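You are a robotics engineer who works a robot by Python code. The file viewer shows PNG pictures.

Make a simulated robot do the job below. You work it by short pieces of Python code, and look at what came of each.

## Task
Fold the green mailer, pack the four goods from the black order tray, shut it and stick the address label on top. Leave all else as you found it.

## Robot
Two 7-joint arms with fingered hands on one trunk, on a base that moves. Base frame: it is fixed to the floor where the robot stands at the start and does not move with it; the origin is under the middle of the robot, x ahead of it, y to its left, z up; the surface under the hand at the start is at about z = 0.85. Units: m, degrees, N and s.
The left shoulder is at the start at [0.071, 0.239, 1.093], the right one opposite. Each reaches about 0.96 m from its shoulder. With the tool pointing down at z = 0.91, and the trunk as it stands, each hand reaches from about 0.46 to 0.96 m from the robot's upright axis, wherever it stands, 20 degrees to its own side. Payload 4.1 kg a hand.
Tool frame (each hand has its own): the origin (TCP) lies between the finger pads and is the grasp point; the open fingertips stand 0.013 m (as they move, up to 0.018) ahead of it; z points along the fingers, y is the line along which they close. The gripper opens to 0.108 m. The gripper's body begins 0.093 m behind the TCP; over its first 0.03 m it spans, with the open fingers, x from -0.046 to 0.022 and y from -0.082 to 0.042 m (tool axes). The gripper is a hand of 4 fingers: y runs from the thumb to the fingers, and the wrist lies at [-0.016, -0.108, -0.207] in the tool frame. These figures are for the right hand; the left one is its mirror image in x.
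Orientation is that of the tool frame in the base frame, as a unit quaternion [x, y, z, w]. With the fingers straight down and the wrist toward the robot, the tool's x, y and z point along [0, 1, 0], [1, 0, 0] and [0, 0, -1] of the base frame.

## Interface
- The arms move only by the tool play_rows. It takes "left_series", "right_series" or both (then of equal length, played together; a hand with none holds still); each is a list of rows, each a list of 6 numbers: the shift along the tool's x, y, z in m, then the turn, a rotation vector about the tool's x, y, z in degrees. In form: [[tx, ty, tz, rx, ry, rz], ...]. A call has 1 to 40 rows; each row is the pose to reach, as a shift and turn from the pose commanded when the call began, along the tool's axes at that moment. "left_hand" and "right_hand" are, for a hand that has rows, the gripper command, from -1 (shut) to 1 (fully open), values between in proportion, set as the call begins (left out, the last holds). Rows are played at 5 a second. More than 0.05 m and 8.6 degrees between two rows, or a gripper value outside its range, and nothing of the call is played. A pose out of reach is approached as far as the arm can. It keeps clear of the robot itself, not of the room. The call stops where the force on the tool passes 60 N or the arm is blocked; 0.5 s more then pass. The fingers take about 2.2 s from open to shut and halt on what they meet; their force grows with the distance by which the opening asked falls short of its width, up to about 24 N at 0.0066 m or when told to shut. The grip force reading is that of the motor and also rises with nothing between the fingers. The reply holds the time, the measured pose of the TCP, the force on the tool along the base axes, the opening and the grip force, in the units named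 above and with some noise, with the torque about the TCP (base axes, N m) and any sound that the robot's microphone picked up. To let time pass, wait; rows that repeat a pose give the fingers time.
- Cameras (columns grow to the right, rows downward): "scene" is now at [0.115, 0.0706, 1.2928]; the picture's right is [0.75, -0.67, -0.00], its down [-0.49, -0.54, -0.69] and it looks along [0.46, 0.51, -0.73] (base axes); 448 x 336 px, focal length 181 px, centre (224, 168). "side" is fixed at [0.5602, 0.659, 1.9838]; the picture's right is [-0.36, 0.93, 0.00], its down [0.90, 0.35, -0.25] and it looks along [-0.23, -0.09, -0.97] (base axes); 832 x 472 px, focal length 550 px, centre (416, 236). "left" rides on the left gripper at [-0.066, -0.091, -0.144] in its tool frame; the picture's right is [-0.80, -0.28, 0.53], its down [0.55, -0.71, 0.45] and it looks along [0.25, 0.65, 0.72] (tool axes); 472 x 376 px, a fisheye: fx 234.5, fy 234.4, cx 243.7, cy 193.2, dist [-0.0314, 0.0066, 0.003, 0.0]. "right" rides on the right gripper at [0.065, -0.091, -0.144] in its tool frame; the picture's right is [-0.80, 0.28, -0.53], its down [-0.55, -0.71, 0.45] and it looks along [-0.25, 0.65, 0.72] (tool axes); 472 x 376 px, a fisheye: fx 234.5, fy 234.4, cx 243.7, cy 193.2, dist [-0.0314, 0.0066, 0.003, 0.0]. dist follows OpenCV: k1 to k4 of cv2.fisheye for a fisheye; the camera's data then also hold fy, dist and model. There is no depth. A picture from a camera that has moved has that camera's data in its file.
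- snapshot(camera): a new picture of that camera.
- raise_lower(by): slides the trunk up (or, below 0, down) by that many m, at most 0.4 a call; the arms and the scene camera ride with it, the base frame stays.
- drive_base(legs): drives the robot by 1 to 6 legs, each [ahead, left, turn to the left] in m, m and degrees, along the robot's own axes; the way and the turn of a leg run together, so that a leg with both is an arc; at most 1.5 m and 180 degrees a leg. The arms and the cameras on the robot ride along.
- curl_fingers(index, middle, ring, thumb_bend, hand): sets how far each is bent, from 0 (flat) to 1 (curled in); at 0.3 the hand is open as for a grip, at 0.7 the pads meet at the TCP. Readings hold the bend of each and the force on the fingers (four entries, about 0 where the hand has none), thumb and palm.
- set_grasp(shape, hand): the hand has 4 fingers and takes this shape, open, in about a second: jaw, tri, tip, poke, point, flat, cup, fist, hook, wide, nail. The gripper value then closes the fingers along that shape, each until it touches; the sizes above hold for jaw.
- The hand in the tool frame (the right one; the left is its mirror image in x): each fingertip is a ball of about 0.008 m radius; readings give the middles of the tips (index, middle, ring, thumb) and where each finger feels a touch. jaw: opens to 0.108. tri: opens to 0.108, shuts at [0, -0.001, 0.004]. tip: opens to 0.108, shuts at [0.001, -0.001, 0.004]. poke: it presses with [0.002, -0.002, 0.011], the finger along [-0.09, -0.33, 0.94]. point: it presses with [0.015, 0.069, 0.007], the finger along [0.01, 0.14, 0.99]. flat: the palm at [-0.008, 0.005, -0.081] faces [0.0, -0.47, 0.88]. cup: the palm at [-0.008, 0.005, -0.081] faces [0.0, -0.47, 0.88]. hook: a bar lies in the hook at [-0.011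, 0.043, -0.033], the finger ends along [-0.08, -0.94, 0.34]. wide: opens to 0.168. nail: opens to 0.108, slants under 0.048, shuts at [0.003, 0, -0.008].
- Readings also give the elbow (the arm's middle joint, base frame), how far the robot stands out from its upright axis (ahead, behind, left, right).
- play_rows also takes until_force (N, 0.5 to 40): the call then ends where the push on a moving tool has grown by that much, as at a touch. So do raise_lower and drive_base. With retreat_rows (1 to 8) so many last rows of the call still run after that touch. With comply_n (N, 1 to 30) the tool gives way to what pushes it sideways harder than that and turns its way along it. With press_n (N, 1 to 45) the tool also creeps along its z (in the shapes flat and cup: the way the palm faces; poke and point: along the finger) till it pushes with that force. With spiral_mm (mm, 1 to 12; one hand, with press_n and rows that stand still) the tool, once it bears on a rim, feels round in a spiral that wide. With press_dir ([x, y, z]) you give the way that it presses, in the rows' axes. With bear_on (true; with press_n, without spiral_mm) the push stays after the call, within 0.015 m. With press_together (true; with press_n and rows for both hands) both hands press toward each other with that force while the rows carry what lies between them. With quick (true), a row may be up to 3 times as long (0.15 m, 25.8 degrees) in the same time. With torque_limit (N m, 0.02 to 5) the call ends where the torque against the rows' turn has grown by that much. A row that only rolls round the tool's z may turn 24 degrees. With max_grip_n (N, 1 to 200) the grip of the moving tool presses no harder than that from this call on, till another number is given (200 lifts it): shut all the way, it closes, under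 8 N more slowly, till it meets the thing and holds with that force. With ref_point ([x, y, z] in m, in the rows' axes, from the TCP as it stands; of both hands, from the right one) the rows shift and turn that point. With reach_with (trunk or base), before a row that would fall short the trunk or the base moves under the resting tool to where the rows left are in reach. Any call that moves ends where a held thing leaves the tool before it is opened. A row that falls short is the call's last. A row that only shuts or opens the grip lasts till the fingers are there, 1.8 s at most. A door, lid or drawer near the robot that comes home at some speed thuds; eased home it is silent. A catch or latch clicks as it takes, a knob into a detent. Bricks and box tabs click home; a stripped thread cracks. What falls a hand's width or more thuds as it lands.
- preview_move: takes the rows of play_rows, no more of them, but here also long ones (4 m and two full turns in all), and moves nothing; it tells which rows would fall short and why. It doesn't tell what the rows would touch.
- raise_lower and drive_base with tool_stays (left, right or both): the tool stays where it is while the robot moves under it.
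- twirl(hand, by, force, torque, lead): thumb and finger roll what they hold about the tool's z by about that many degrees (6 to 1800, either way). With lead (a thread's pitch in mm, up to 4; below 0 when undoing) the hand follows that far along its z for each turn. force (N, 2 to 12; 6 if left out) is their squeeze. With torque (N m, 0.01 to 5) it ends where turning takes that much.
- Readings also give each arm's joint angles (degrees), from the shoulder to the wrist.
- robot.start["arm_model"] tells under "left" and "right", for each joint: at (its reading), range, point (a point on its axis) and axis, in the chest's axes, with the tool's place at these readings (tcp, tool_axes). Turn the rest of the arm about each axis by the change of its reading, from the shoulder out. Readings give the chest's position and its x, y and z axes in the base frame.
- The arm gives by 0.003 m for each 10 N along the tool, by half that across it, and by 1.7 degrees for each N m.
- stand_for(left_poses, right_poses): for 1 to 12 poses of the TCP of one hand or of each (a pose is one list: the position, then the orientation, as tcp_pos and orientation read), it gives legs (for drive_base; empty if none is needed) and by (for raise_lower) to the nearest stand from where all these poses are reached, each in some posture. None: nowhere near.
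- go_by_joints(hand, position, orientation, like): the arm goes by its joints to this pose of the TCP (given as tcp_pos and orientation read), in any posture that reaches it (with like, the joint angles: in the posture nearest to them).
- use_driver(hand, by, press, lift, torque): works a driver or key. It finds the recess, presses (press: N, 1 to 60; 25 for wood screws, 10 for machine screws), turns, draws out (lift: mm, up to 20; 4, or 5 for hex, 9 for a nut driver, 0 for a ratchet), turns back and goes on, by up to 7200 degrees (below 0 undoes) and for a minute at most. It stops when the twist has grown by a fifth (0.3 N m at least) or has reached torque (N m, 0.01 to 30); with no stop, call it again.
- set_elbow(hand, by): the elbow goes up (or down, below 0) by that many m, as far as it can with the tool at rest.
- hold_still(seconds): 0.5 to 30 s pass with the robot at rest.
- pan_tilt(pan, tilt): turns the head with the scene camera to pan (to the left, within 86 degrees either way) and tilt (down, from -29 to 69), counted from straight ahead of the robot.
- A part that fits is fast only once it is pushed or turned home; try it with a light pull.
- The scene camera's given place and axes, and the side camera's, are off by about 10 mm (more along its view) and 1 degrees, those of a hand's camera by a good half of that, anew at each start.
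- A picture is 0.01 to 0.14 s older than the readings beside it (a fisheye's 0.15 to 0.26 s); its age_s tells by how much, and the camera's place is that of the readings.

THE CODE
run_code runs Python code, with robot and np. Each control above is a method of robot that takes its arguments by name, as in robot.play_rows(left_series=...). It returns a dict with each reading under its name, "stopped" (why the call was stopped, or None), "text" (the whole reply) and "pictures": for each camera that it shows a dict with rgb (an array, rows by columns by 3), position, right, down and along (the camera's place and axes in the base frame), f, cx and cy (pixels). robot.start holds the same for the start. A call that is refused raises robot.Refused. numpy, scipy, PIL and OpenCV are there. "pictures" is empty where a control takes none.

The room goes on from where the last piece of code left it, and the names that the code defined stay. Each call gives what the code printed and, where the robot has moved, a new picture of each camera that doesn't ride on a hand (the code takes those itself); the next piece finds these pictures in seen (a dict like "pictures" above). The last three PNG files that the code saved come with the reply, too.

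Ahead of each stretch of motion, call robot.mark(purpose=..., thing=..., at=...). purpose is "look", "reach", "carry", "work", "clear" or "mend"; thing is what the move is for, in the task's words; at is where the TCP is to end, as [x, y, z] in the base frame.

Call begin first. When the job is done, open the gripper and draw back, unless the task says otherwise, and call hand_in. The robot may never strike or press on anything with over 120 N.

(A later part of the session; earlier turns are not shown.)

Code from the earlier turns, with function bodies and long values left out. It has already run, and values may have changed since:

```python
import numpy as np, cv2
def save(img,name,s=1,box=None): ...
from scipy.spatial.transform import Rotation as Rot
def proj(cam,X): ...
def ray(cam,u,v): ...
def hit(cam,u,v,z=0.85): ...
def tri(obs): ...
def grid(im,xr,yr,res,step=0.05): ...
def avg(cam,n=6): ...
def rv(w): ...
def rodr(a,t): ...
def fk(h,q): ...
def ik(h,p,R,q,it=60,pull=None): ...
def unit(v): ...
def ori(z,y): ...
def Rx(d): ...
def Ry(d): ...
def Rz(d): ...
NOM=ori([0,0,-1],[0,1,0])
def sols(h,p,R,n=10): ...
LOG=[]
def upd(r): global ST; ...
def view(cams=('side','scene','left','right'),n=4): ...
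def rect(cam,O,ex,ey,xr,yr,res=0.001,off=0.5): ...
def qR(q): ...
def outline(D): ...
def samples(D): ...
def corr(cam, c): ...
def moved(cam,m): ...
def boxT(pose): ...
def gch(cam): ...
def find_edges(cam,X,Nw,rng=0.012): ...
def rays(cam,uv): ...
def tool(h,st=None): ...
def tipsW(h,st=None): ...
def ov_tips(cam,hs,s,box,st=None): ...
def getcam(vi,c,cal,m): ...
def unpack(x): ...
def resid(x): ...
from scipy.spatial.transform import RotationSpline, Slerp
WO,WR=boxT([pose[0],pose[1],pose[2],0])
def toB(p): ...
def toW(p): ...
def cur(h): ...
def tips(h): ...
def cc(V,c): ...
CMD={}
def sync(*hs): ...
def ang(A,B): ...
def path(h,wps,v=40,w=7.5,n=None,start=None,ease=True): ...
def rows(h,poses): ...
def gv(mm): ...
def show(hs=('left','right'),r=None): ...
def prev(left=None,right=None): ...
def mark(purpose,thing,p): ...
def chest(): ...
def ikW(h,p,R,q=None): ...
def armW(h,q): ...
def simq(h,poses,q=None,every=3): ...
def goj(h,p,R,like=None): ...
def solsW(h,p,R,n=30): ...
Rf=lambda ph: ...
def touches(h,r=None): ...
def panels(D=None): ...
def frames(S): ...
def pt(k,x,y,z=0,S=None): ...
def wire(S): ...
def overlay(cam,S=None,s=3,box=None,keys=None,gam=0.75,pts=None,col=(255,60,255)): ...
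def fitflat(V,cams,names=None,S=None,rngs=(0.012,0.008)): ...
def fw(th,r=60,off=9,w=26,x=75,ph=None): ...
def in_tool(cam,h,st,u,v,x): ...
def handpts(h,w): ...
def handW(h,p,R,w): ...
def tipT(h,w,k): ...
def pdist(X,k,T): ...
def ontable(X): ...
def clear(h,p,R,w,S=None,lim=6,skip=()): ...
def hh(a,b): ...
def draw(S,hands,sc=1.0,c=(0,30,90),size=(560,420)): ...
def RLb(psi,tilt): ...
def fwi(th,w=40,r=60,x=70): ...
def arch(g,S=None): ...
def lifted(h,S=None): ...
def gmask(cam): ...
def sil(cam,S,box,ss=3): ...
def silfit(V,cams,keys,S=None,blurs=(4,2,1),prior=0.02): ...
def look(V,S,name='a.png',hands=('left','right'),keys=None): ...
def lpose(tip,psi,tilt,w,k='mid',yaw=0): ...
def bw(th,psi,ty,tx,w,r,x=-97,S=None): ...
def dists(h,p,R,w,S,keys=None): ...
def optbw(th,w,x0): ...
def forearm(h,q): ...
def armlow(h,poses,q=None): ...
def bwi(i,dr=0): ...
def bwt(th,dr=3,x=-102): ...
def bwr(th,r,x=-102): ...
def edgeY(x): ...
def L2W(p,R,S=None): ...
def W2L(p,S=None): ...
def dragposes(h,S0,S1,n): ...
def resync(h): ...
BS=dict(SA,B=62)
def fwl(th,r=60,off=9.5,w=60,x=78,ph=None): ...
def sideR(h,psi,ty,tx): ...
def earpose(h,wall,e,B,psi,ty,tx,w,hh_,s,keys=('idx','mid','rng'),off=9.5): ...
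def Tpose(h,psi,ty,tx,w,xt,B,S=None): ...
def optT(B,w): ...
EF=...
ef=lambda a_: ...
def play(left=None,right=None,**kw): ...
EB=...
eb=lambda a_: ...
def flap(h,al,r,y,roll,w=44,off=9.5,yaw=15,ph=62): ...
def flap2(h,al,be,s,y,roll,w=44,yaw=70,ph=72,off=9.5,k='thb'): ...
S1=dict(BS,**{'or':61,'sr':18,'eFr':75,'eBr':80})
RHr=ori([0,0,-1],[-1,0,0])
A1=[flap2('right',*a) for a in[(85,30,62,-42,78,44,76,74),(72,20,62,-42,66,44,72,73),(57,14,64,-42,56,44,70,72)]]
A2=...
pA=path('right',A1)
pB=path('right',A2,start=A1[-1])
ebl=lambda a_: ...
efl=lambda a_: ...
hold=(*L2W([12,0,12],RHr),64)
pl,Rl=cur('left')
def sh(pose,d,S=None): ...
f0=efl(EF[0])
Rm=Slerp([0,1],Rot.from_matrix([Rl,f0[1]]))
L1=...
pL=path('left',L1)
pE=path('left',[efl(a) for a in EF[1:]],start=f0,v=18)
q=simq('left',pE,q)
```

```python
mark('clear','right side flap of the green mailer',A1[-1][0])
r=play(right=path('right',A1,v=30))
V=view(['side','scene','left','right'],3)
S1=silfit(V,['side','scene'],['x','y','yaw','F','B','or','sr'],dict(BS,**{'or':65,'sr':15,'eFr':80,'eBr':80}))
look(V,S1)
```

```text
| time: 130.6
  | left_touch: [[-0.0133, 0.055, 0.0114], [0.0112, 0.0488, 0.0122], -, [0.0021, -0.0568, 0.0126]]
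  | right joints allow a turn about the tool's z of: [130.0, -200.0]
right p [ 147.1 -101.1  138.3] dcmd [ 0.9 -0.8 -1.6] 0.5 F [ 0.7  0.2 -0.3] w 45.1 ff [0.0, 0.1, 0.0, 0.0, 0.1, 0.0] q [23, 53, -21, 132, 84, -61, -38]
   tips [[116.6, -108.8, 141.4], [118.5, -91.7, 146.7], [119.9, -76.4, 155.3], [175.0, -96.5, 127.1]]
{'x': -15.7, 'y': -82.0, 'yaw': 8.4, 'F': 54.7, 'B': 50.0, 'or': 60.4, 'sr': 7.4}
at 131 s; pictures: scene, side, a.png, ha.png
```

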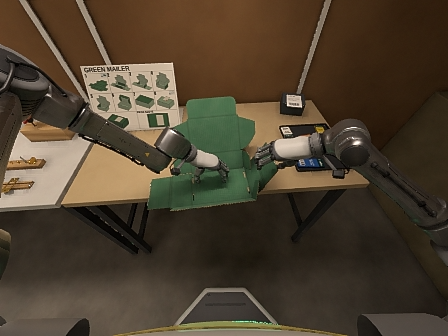

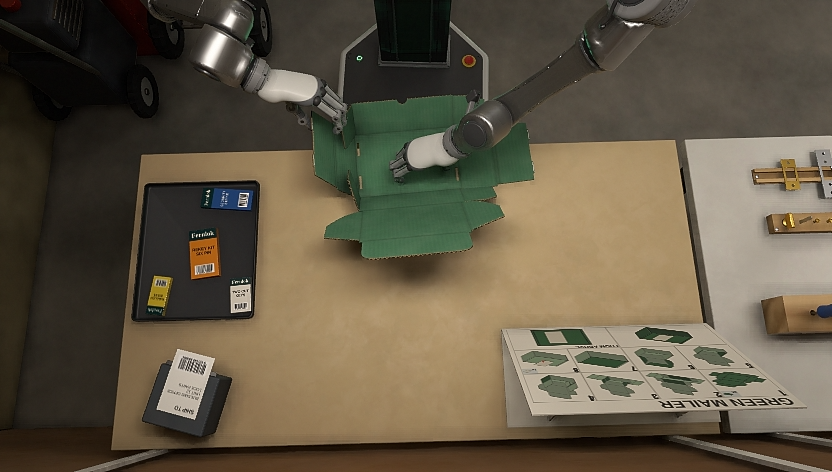

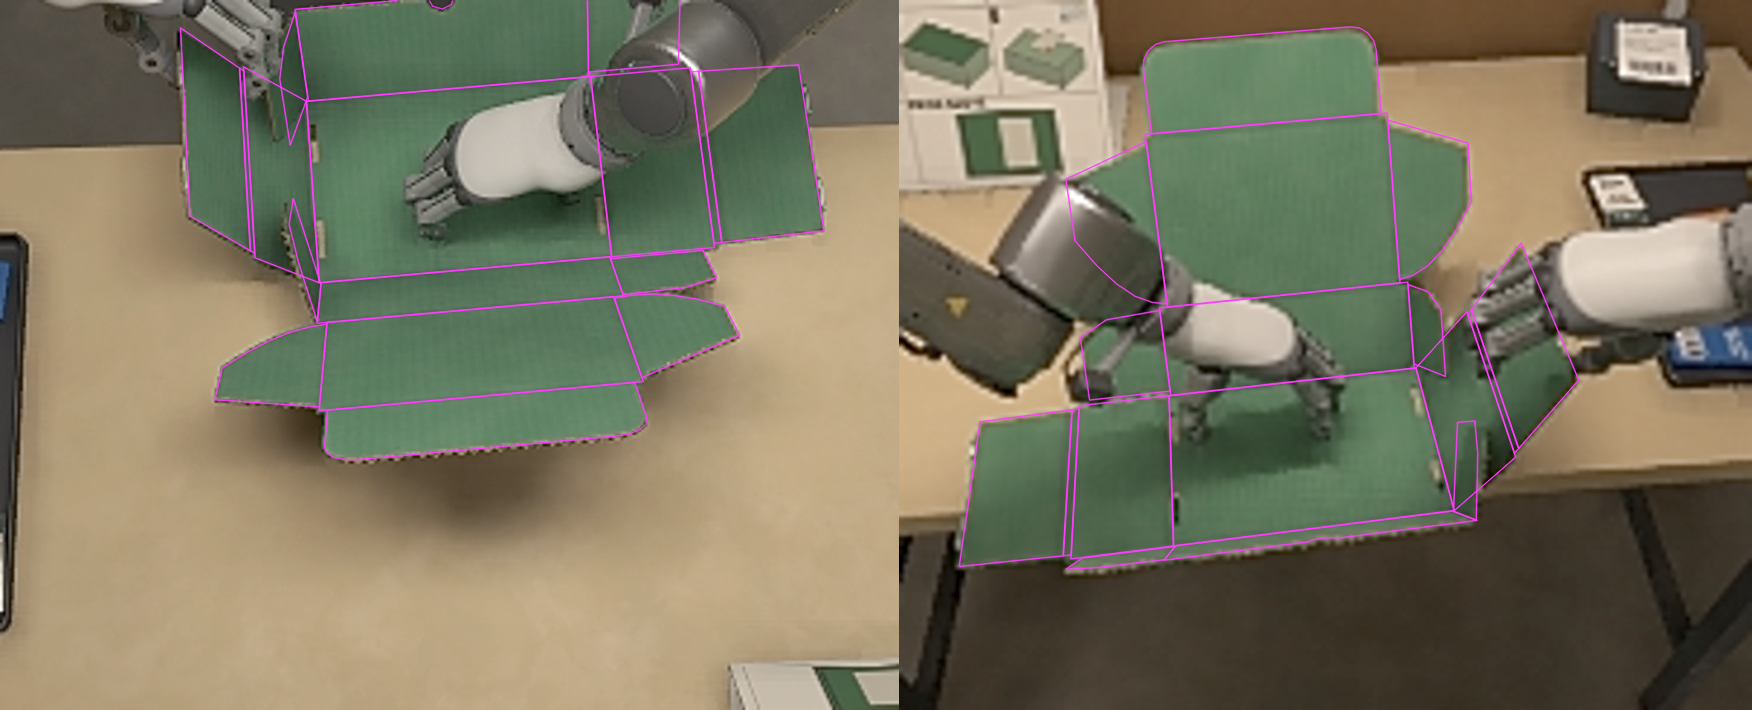

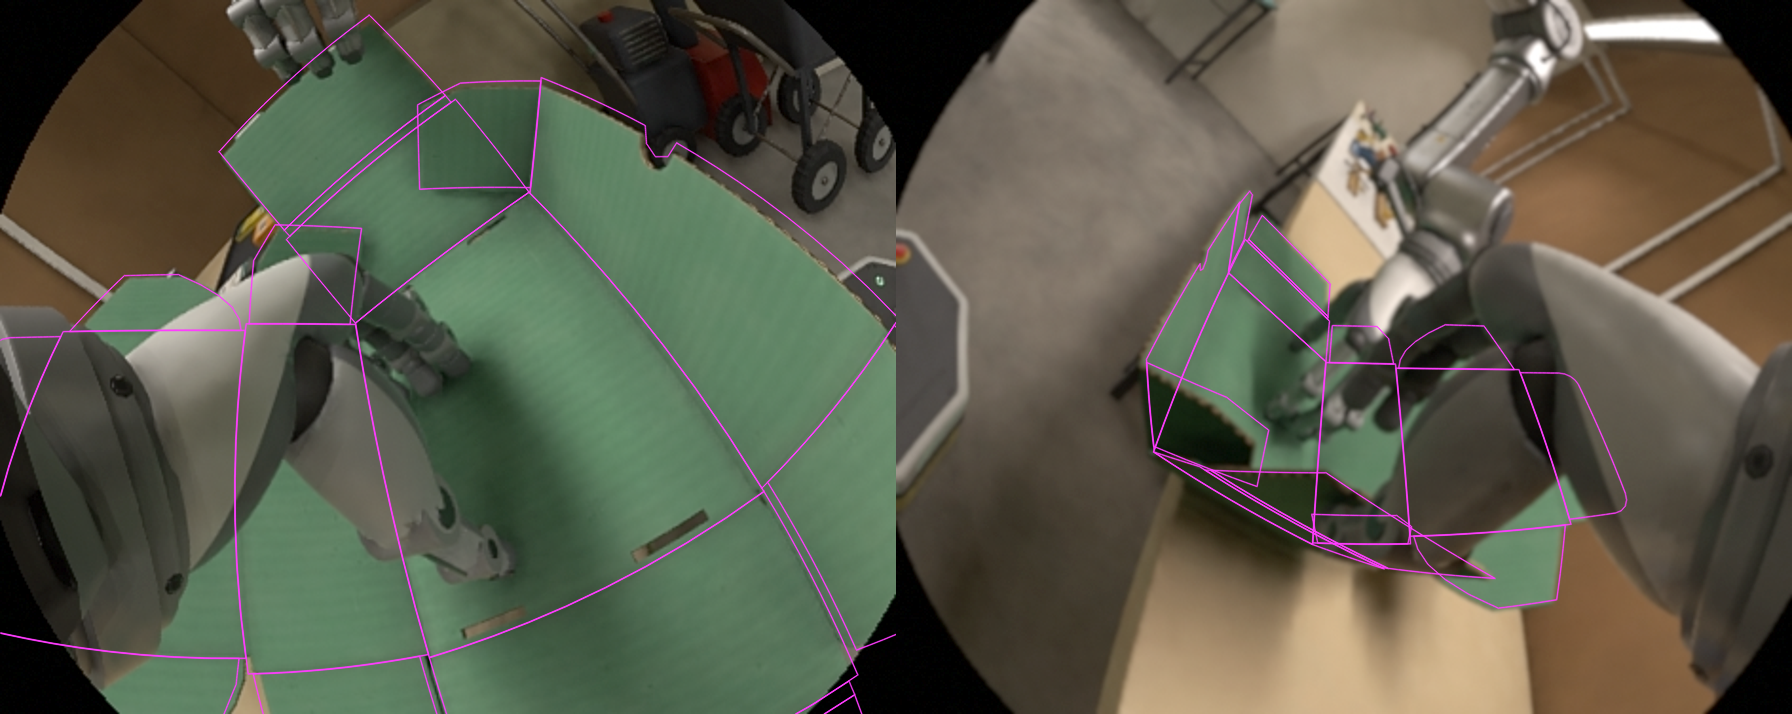

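```python
BS.update({k:S1[k] for k in('x','y','yaw','F','B','or','sr')});BS.update(eFr=72,eBr=76)
resync('left');pl,Rl=cur('left');f0=efl(EF[0]);Rm=Slerp([0,1],Rot.from_matrix([Rl,f0[1]]))
Lp=lambda p:L2W(p,np.eye(3))[0]
fpre=sh(f0,[-26,-14,8])
L1=[(pl+[0,0,35],Rl),(Lp([-75,5,95]),Rm(0.15).as_matrix()),(Lp([-165,-45,105]),Rm(0.7).as_matrix()),sh(f0,[-34,-16,30]),fpre]
pL=path('left',L1,w=8)
pr,Rr=cur('right');Rm2=Slerp([0,1],Rot.from_matrix([Rr,L2W([0,0,0],RHr)[1]]))
A2=[(Lp([172,-42,178]),Rm2(0.15).as_matrix()),(Lp([140,-34,200]),Rm2(0.4).as_matrix()),(Lp([70,-14,185]),Rm2(0.8).as_matrix()),L2W([20,0,115],RHr),L2W([12,0,17],RHr)]
pR=path('right',A2,n=len(pL))
for a,b in zip(pL,pR): print(W2L(a[0]).round(),W2L(b[0]).round(),clear('left',*a,85,BS,10),clear('right',*b,64,BS,10),hh((*a,85),(*b,64)))
prev(left=pL,right=pR)
```

```text
[-32.  20.  28.] [165. -43. 149.] [] [] palm00-mid1 125
[-38.  18.  63.] [172. -43. 172.] [] [] mid0-midT 130
[-63.  10.  89.] [162. -39. 191.] [] [] mid0-mid2 138
[-83.   1.  96.] [141. -34. 200.] [] [] mid0-mid1 137
[-98.  -6.  99.] [118. -28. 198.] [] [] mid0-mid1 129
[-113.  -12.  101.] [ 95. -21. 193.] [] [] mid0-mid1 121
[-125.  -19.  103.] [ 73. -15. 186.] [] [] idx1-mid1 111
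[-137.  -25.  104.] [ 54.  -9. 174.] [] [] idx2-mid1 100
[-148.  -32.  105.] [ 39.  -5. 156.] [] [] idxT-mid1 90
[-159.  -40.  105.] [ 27.  -2. 136.] [] [] idxT-mid1 87
[-170.  -49.  104.] [ 20.   0. 113.] [] [] idxT-mid0 90
[-182.  -63.   98.] [16.  0. 90.] [] [] idxT-mid0 105
[-193.  -77.   86.] [14.  1. 66.] [] [] idxT-mid0 122
[-199.  -85.   70.] [13.  1. 42.] [] [] idxT-mid0 135
[-196.  -86.   50.] [12.  0. 24.] [] [] idxT-mid0 134
[-192.  -84.   40.] [12.  0. 17.] [] ['base:idxT 3', 'table:idxT 5'] idxT-mid0 129
every row is in reach
left fingertips at the last pose, as now bent (base frame): [[0.024, 0.619, 0.914], [0.023, 0.63, 0.9], [0.024, 0.645, 0.887], [-0.06, 0.588, 0.866]]
right fingertips at the last pose, as now bent (base frame): [[0.129, 0.484, 0.865], [0.145, 0.492, 0.865], [0.16, 0.499, 0.869], [0.165, 0.435, 0.866]]
at 131 s; pictures: scene, side
```

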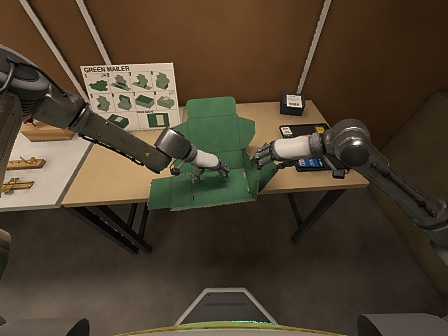

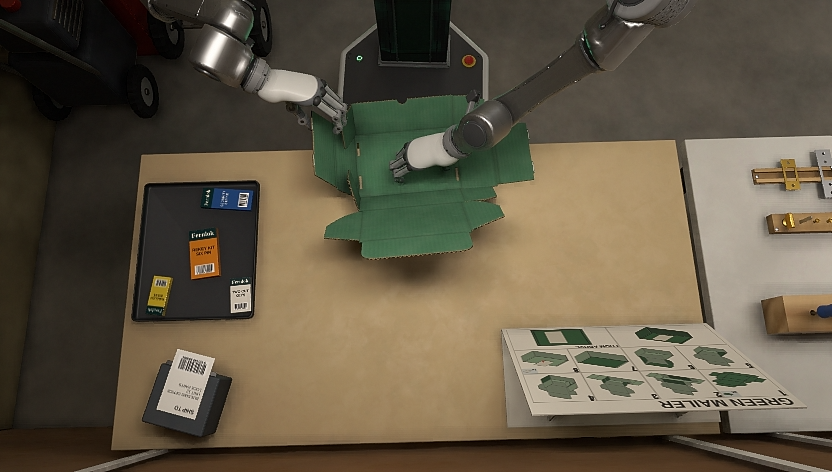

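```python
mark('reach','green mailer: base (right hand) and front-left ear (left hand)',pR[-1][0])
r=play(left=pL,right=pR,rg=64,max_grip_n=200)
if not r['stopped']:
    mark('work','hold the green mailer down',L2W([12,0,12],RHr)[0])
    r=play(right=[CMD['right']]*2,press_n=15,bear_on=True)
V=view(['side','scene','left','right'],3)
S1=silfit(V,['side','scene'],['x','y','yaw','F','B','or','sr'],BS)
look(V,S1)
```

```text
| time: 134.9
  | left joints allow a turn about the tool's z of: [360.0, -70.0]
  | right joints allow a turn about the tool's z of: [130.0, -170.0]
left p [-196.7 -195.    38.5] dcmd [-3.2 -1.5 -1.2] 0.4 F [ 0.8  0.7 -0.7] w 86.3 ff [0.0, 0.0, 0.0, 0.0, 0.1, 0.1] q [-20, 47, -27, 127, 14, -3, 68]
   tips [[-195.5, -148.6, 63.3], [-205.4, -144.1, 47.8], [-218.3, -141.6, 35.2], [-191.6, -239.6, 13.5]]
right p [ -3.5 -77.1  16.5] dcmd [ 0.3  3.2 -0.5] 0.4 F [ 0.6 -0.9  1.2] w 61.8 ff [0.1, 0.0, 0.0, 0.0, 0.0, 0.0] q [46, 31, -51, 106, 75, -72, -30]
   tips [[-40.4, -91.8, 11.8], [-43.1, -72.6, 12.1], [-47.5, -55.3, 16.7], [35.0, -66.6, 14.4]]
  | time: 135.8
  | right_touch: [[0.0126, 0.0419, 0.0118], [-0.0124, 0.0371, 0.0118], -, [-0.0003, -0.0444, 0.012]]
  | right joints allow a turn about the tool's z of: [130.0, -170.0]
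right p [ -4.1 -78.4  13.4] dcmd [ 0.1 -0.1  4.4] 0.0 F [ 0.8 -0.8 14.6] w 61.3 ff [6.4, 4.2, 0.1, 0.0, 4.2, 0.0] q [46, 31, -51, 105, 75, -71, -30]
   tips [[-41.1, -93.2, 9.0], [-43.6, -73.9, 8.8], [-48.2, -56.6, 14.1], [34.3, -68.0, 10.9]]
{'x': -16.2, 'y': -82.9, 'yaw': 8.3, 'F': 56.0, 'B': 49.8, 'or': 42.7, 'sr': 10.6}
at 136 s; pictures: scene, side, a.png, ha.png
```

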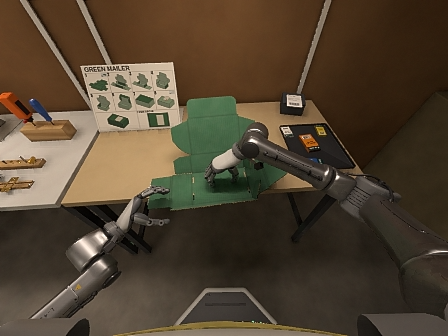

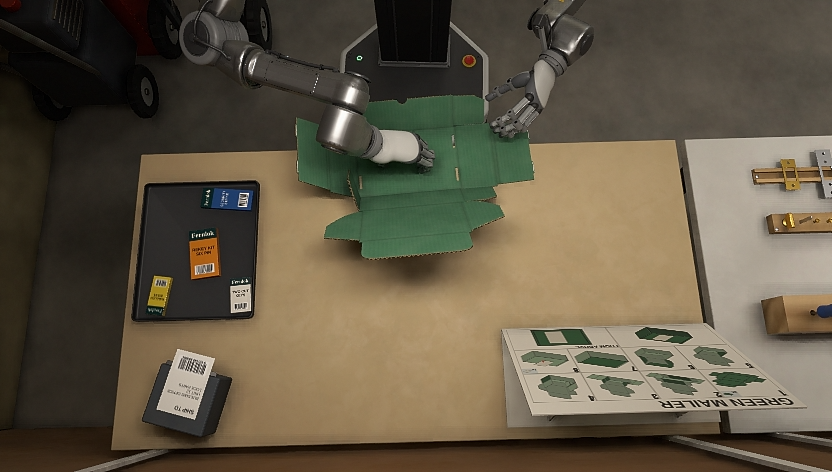

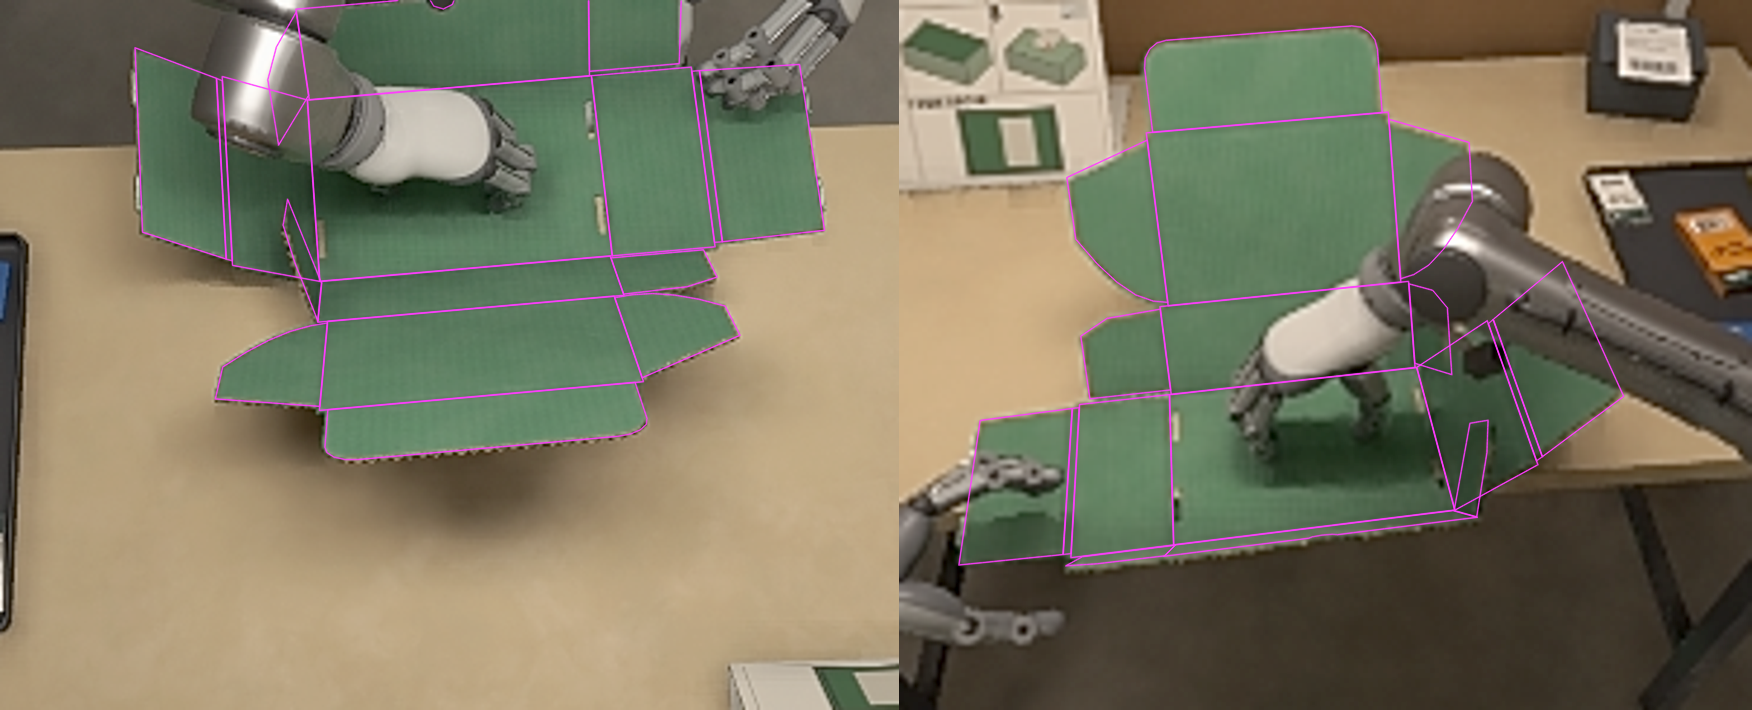

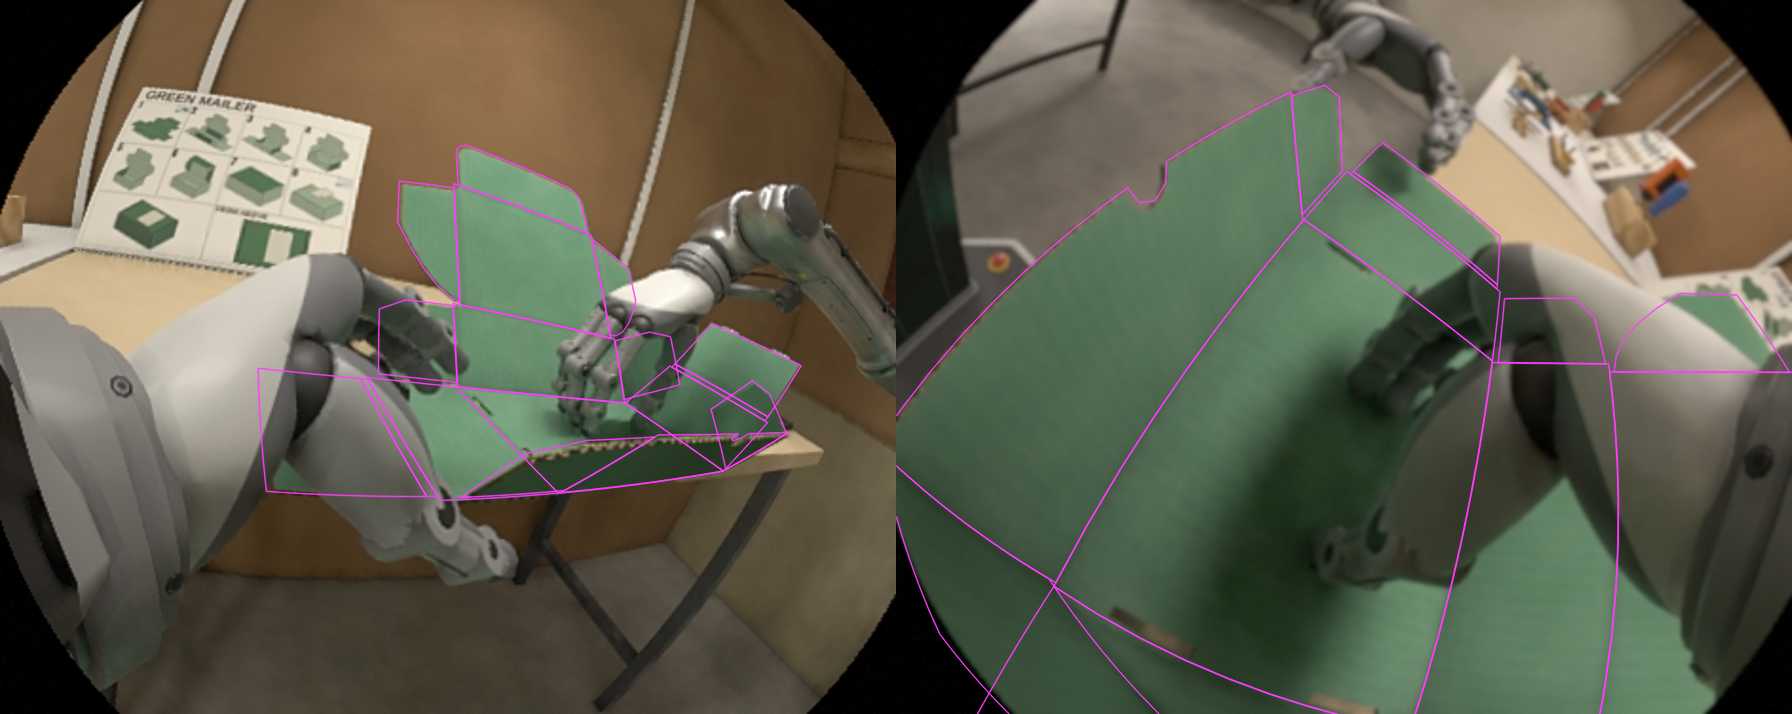

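```python
BS.update({k:S1[k] for k in('x','y','yaw','F','B','or','sr')})
f0=efl(EF[0]);pE=path('left',[sh(f0,[-6,-4,0]),f0]+[efl(a) for a in EF[1:]],v=17)
print(len(pE));mark('work','fold the front-left ear of the green mailer in',pE[-1][0])
r=play(left=pE+pE[-1:],lg=44)
V=view(['side','scene','left','right'],3)
S1=silfit(V,['side','scene','right'],['x','y','yaw','F','B','or','sr'],dict(BS,F=78,eFl=138,eFr=80))
look(V,S1);show(('right',))
```

```text
13
  | time: 139.1
  | left_touch: [-, -, -, [-0.0011, -0.0378, 0.0063]]
  | right_touch: [[0.0135, 0.0432, 0.0134], [-0.0094, 0.0394, 0.0135], -, [-0.0014, -0.045, 0.0131]]
  | left joints allow a turn about the tool's z of: [290.0, -60.0]
left p [ -95.9 -111.3   50. ] dcmd [ 0.5 -0.7  0.1] 0.3 F [-1.1  0.2 -0.1] w 42.0 ff [0.0, 0.0, 0.0, 0.0, 0.6, 0.0] q [-12, 17, -28, 119, 4, -8, 59]
   tips [[-97.2, -88.3, 70.4], [-107.5, -82.1, 54.8], [-119.7, -78.9, 42.0], [-85.9, -133.4, 32.7]]
{'x': -12.7, 'y': -80.5, 'yaw': 8.9, 'F': 54.5, 'B': 50.2, 'or': 47.9, 'sr': 5.0}
right p [ -3.7 -78.1  13.8] dcmd [0.6 0.3 4.8] 0.2 F [ 1.8 -0.  16. ] w 65.2 ff [1.9, 8.7, 0.0, 0.0, 5.4, 0.0] q [46, 31, -51, 106, 74, -71, -30]
   tips [[-42.5, -93.3, 9.7], [-44.4, -74.0, 9.0], [-47.7, -56.2, 14.5], [34.8, -67.7, 11.3]]
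at 139 s; pictures: scene, side, a.png, ha.png
```

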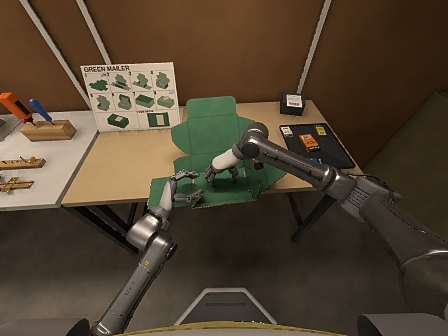

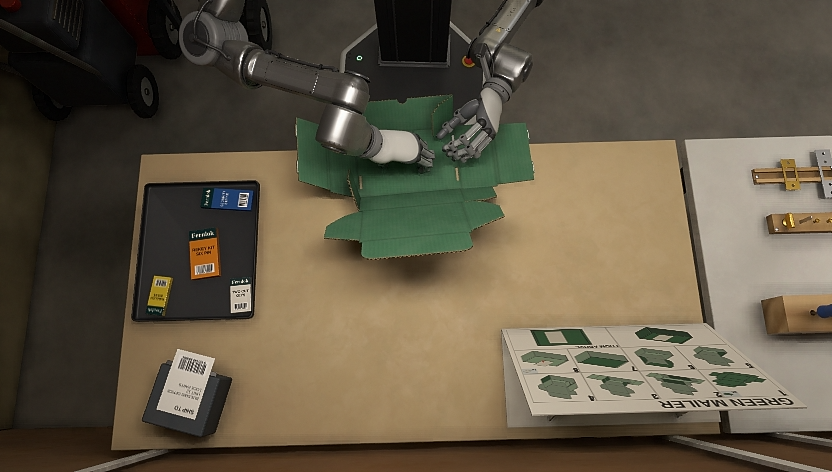

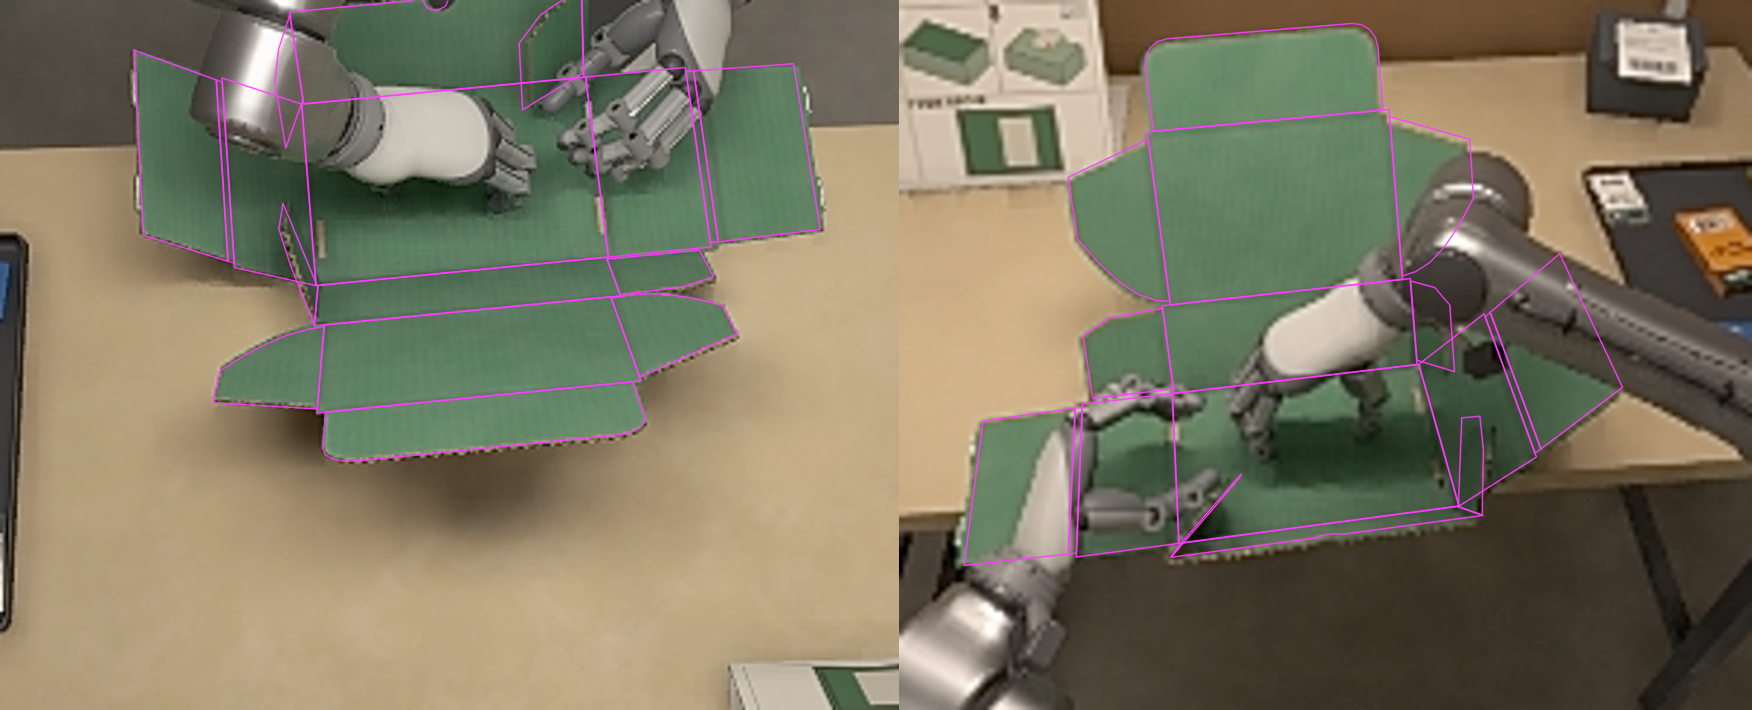

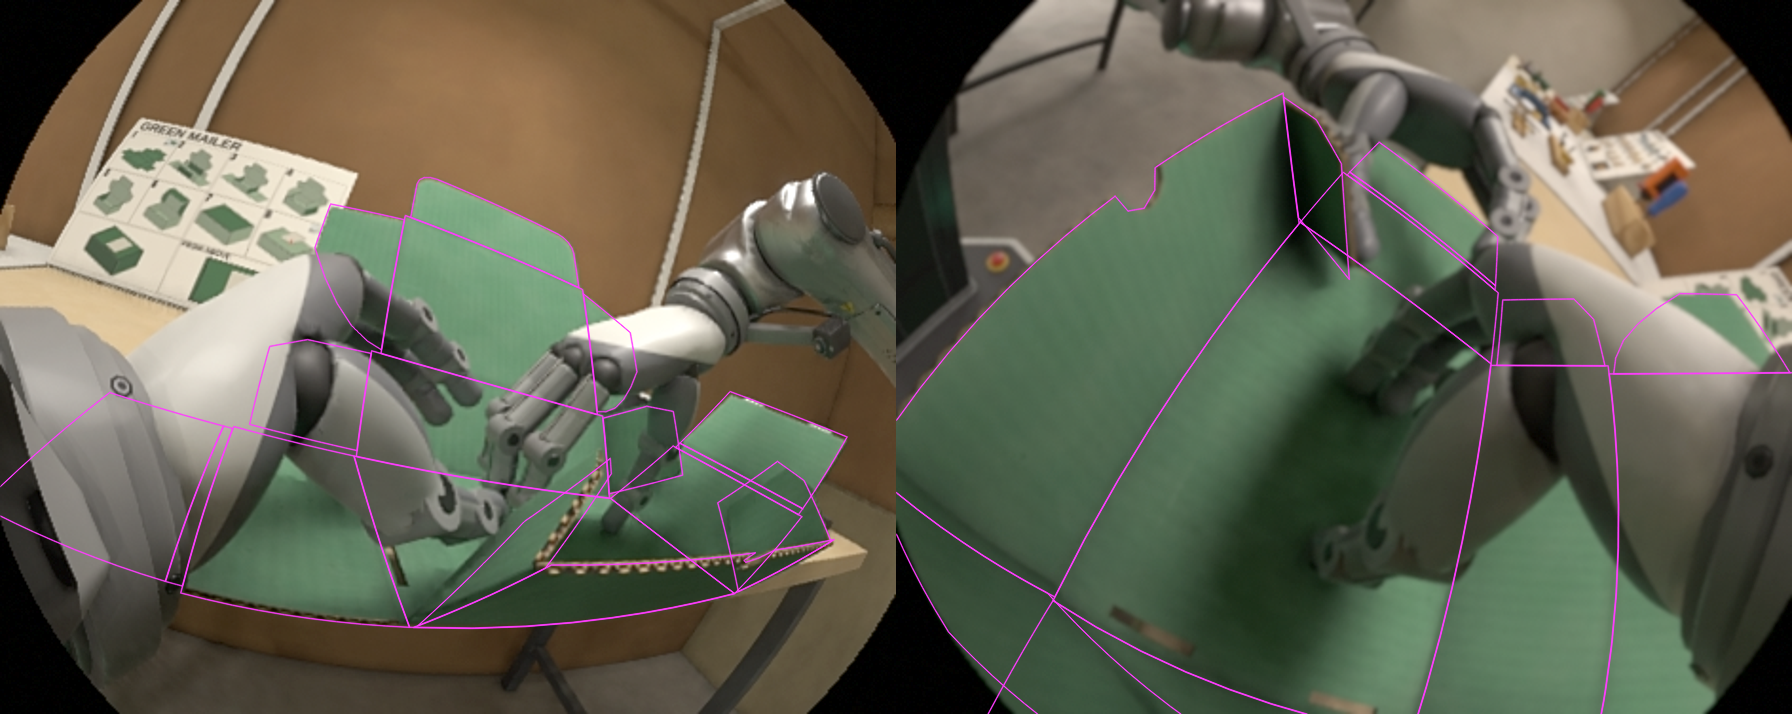

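```python
BS.update(F=55,eFl=72,x=-15.8,y=-82.6,yaw=8.4)
b0=ebl((-16,60,22,18,0,44,30,58))
R1=[efl((100,76,-24,28,-5,44,24,54)),efl((55,72,-16,26,0,44,26,58))]
Rb_=Slerp([0,1],Rot.from_matrix([R1[-1][1],b0[1]]))
R1+=[(Lp([-190,20,52]),Rb_(0.45).as_matrix()),sh(b0,[-36,-14,2]),sh(b0,[-18,0,0]),b0]
pB=path('left',R1,v=32)
for a in pB: print(W2L(a[0]).round(),clear('left',*a,44,BS,8))
pB2=path('left',[ebl(a) for a in EB[1:]],start=b0,v=17)
print(armlow('left',pB+pB2));q=simq('left',pB+pB2,every=5)
for a in EB:
    p,R=ebl(a);S=dict(BS,B=max(a[1],50) if a[0]>=0 else 50,eBl=max(a[0],0));print(a[0],W2L(p).round(),clear('left',p,R,44,S,8),hh((p,R,44),(*cur('right'),64)))
save(draw(BS,[('left',*b0,44),('left',*ebl(EB[3]),44),('right',*cur('right'),64)],1.0,(-80,-30,90)),'d.png')
```

```text
[-97.  -7.  52.] ['eFl:thb1 -10']
[-123.   -3.   53.] ['eFl:thb2 -8']
[-148.  -14.   50.] []
[-167.   -7.   51.] []
[-184.    9.   52.] []
[-192.   26.   52.] []
[-197.   45.   52.] []
[-200.   67.   51.] []
[-193.   89.   49.] ['eBl:idxT 2', 'table:rng1 5']
[-172.   96.   48.] ['eBl:idxT 3', 'table:rng1 4']
[-163.   95.   48.] ['eBl:idxT 3', 'table:rng1 4']
[146, 139, 146, 141, 131, 122, 113, 109, 111, 105, 103, 99, 96, 100, 109, 119, 126, 126, 122, 114, 107, 104]
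0 [-10, 23, -28, 118, 8, -9, 62] elbow [-365. -605.   35.] 
5 [6, 60, -37, 118, 43, -11, 85] elbow [-549. -514.  187.] 
10 [31, 64, -58, 108, 70, -11, 89] elbow [-548. -398.  251.] 
15 [8, 57, -39, 119, 44, -12, 91] elbow [-538. -502.  173.] 
20 [25, 59, -56, 117, 56, -7, 87] elbow [-534. -418.  208.] 
21 [27, 59, -59, 116, 58, -5, 86] elbow [-534. -407.  216.] 
-10 [-163.   89.   53.] ['eBl:idxT -4'] thbT-mid0 108
0 [-166.   62.   56.] ['eBl:rngT 1'] thbT-mid0 103
30 [-164.   31.   58.] ['eBl:idxT 1'] thbT-mid0 100
60 [-149.   12.   61.] ['eBl:idxT 1'] idxT-mid0 85
90 [-127.    7.   67.] ['eFl:thbT 6', 'eBl:idxT 1'] idxT-mid0 61
115 [-105.   12.   69.] ['eBl:idxT 1'] midT-mid0 43
138 [-87.  24.  68.] ['B:mid0 0', 'eBl:mid1 -5'] idxT-rng0 31
at 139 s; pictures: d.png
```

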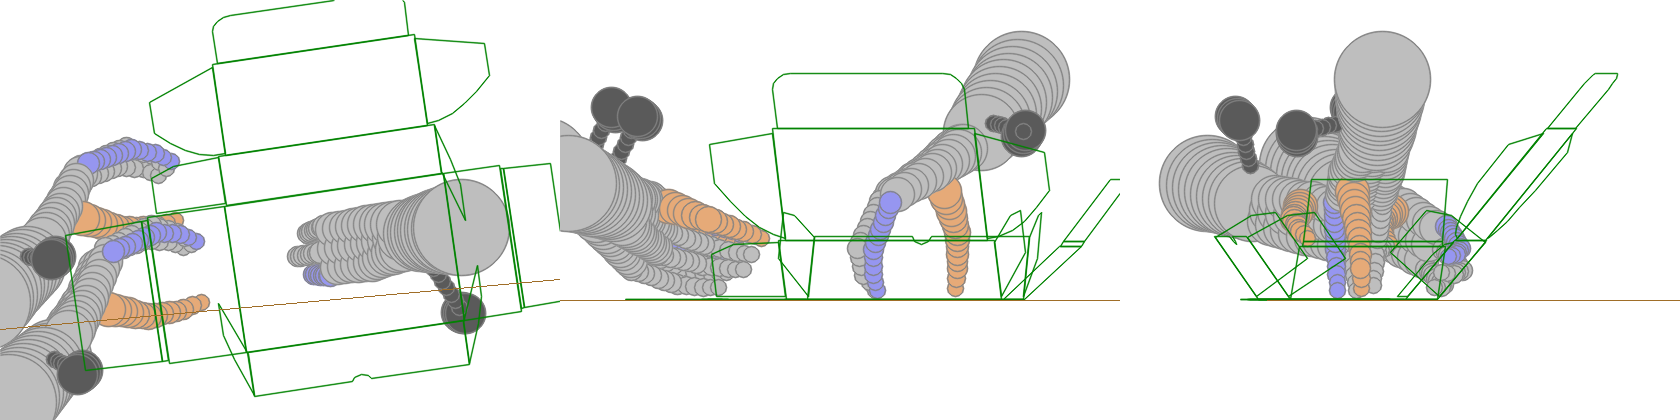

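```python
b0=ebl((-16,60,25,18,0,44,34,58))
R1=[efl((100,76,-24,28,-5,44,24,54)),efl((55,72,-16,26,0,44,26,58))]
Rb_=Slerp([0,1],Rot.from_matrix([R1[-1][1],b0[1]]))
R1+=[(Lp([-190,20,54]),Rb_(0.45).as_matrix()),sh(b0,[-40,-14,3]),sh(b0,[-24,1,0]),b0]
pB=path('left',R1,v=28)
print([clear('left',*a,44,BS,8) for a in pB[3:]])
mark('reach','back-left ear of the green mailer',b0[0])
r=play(left=pB)
if not r['stopped']:
    pB2=path('left',[ebl(a) for a in EB[1:]],v=17)
    mark('work','fold the back-left ear of the green mailer in',pB2[-1][0])
    r=play(left=pB2+pB2[-1:])
V=view(['side','scene','left','right'],3)
S1=silfit(V,['side','scene'],['x','y','yaw','F','B','or','sr','eFl','eBl'],dict(BS,B=60,eBl=135))
look(V,S1);show(('right',))
```

```text
[[], [], [], [], [], [], ['table:rng1 7'], ['eBl:idxT 5', 'table:rng1 7'], ['eBl:idxT 4', 'table:rng1 7']]
  | time: 142.5
  | right_touch: [[0.013, 0.0421, 0.0129], [-0.011, 0.0391, 0.0126], -, [0.0002, -0.0453, 0.0119]]
  | left joints allow a turn about the tool's z of: [130.0, -150.0]
left p [-191.    -7.2   52.1] dcmd [ 0.   1.4 -0.9] 0.4 F [ 0.7 -0.8  0.5] w 43.9 ff [0.0, 0.1, 0.1, 0.0, 0.0, 0.0] q [36, 66, -63, 109, 74, -10, 90]
   tips [[-188.9, 23.0, 46.7], [-193.7, 14.8, 29.4], [-201.4, 8.4, 14.8], [-185.8, -34.7, 61.7]]
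  | time: 145.6
  | left_touch: [-, [0.01, 0.0514, -0.0025], -, -]
  | right_touch: [-, [-0.0097, 0.0402, 0.0124], -, [-0.0008, -0.0444, 0.0118]]
  | left joints allow a turn about the tool's z of: [360.0, -170.0]
left p [-106.1  -70.4   67.1] dcmd [-0.7  1.5 -0.6] 0.5 F [-0.9 -0.6  0.2] w 43.6 ff [0.1, 0.9, 0.0, 0.0, 0.0, 0.0] q [25, 58, -56, 116, 54, -7, 89]
   tips [[-98.9, -40.7, 69.5], [-104.1, -43.9, 50.8], [-111.3, -44.7, 34.6], [-106.1, -99.9, 69.6]]
{'x': -16.0, 'y': -82.5, 'yaw': 8.4, 'F': 54.2, 'B': 54.3, 'or': 37.3, 'sr': 12.3, 'eFl': 70.2, 'eBl': 135.0}
right p [ -4.4 -75.8  12.8] dcmd [-0.1  2.5  3.8] 0.3 F [ 1.9 -0.1 14.6] w 64.7 ff [0.0, 10.9, 0.1, 0.0, 4.1, 0.0] q [45, 31, -51, 106, 74, -71, -30]
   tips [[-41.9, -90.1, 9.1], [-46.5, -72.3, 8.8], [-48.4, -54.0, 13.6], [34.1, -65.5, 10.3]]
at 146 s; pictures: scene, side, a.png, ha.png
```

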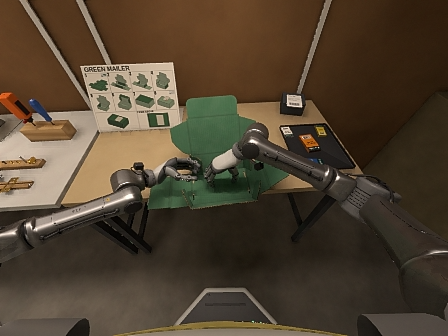

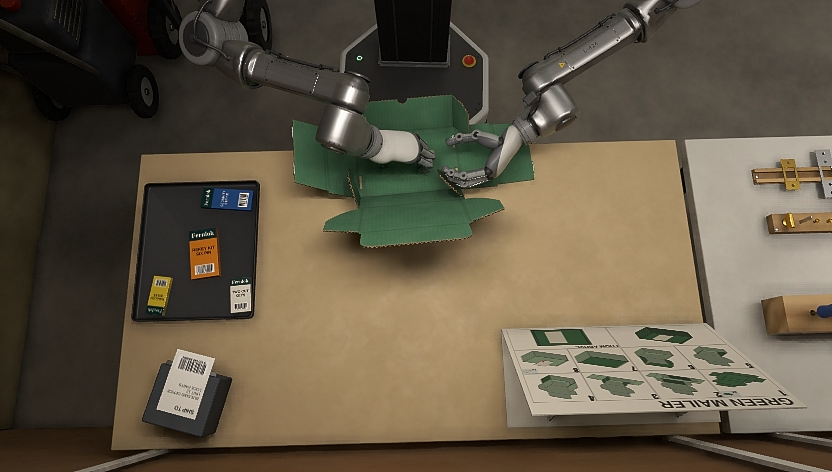

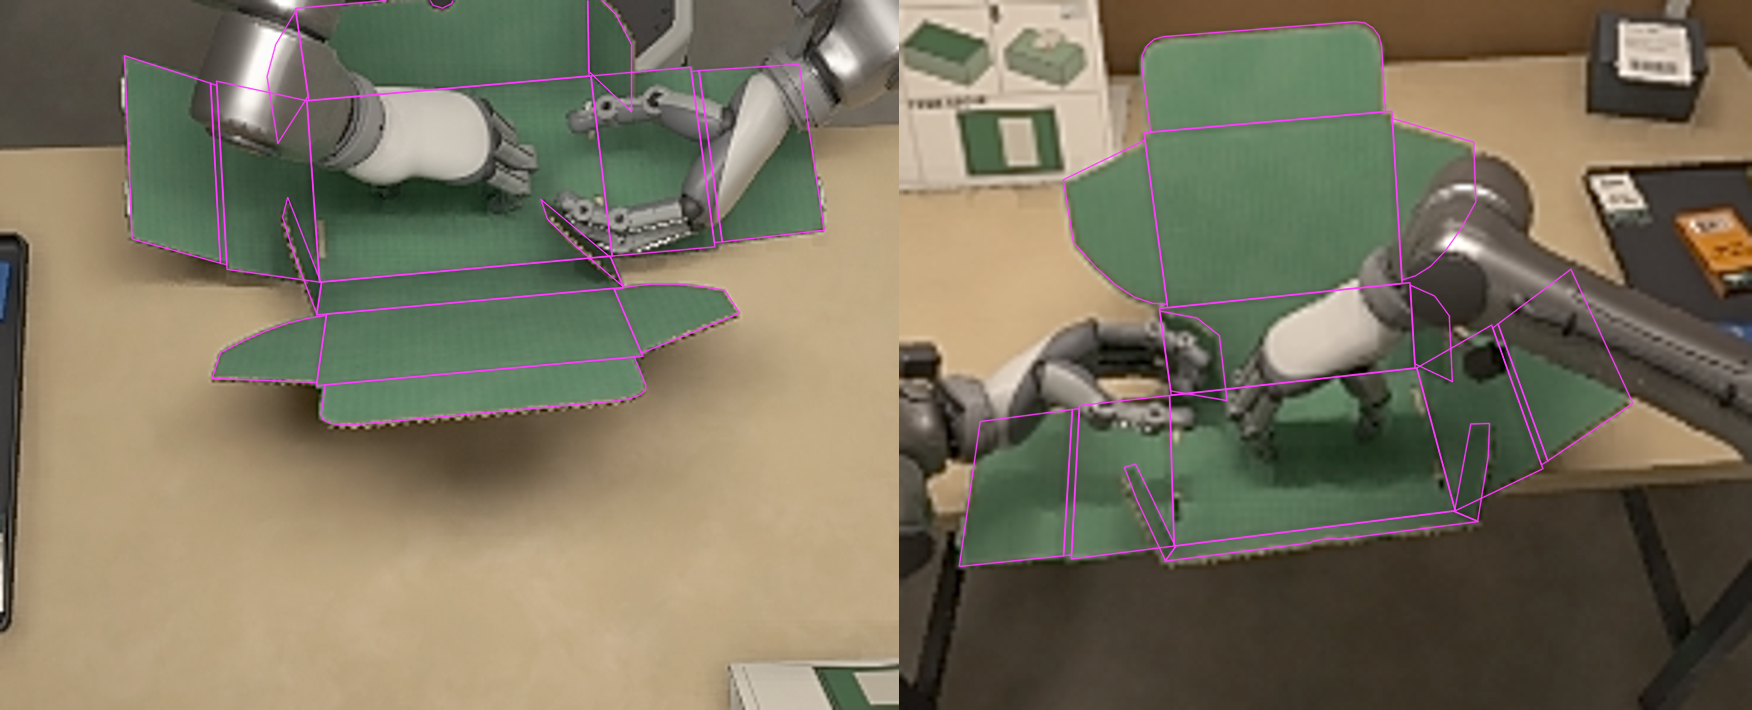

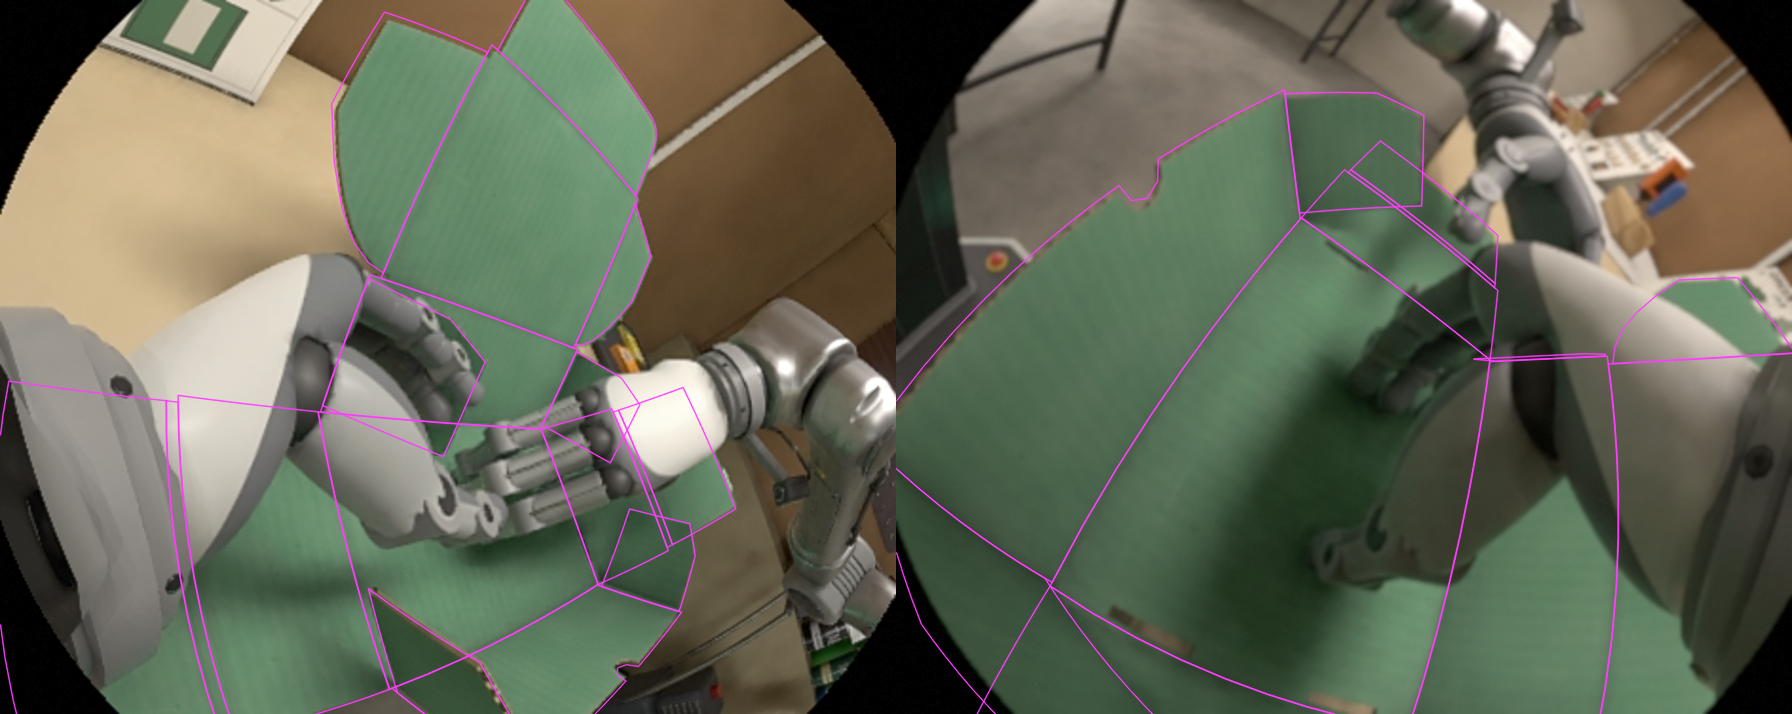

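```python
BS.update({k:S1[k] for k in('x','y','yaw','F','B','or','sr','eFl')});BS.update(eBl=73,B=52)
pw=L2W([-166,38,56],sideR('left',4,10,15))
R2=[ebl((100,64,8,15,6,44,26,52)),ebl((62,60,6,13,10,44,26,54)),pw]
pC=path('left',R2,v=22)
for a in pC: print(W2L(a[0]).round(),clear('left',*a,44,BS,10))
print(armlow('left',pC));q=simq('left',pC,every=5)
print(clear('left',*pw,108,BS,12))
```

```text
[-97.  20.  72.] ['eBl:rng1 -10']
[-116.   16.   77.] ['eBl:idx1 -10']
[-136.   22.   75.] ['eBl:idxT -6']
[-154.   31.   71.] ['eBl:idxT 7']
[-163.   36.   61.] []
[-166.   38.   56.] []
[109, 120, 112, 97, 66, 52]
0 [22, 58, -53, 117, 52, -8, 89] elbow [-536. -429.  200.] 
5 [44, 68, -90, 104, 51, 30, 98] elbow [-554. -369.  300.] 
[]
at 146 s; pictures: none, as the robot has not moved
```

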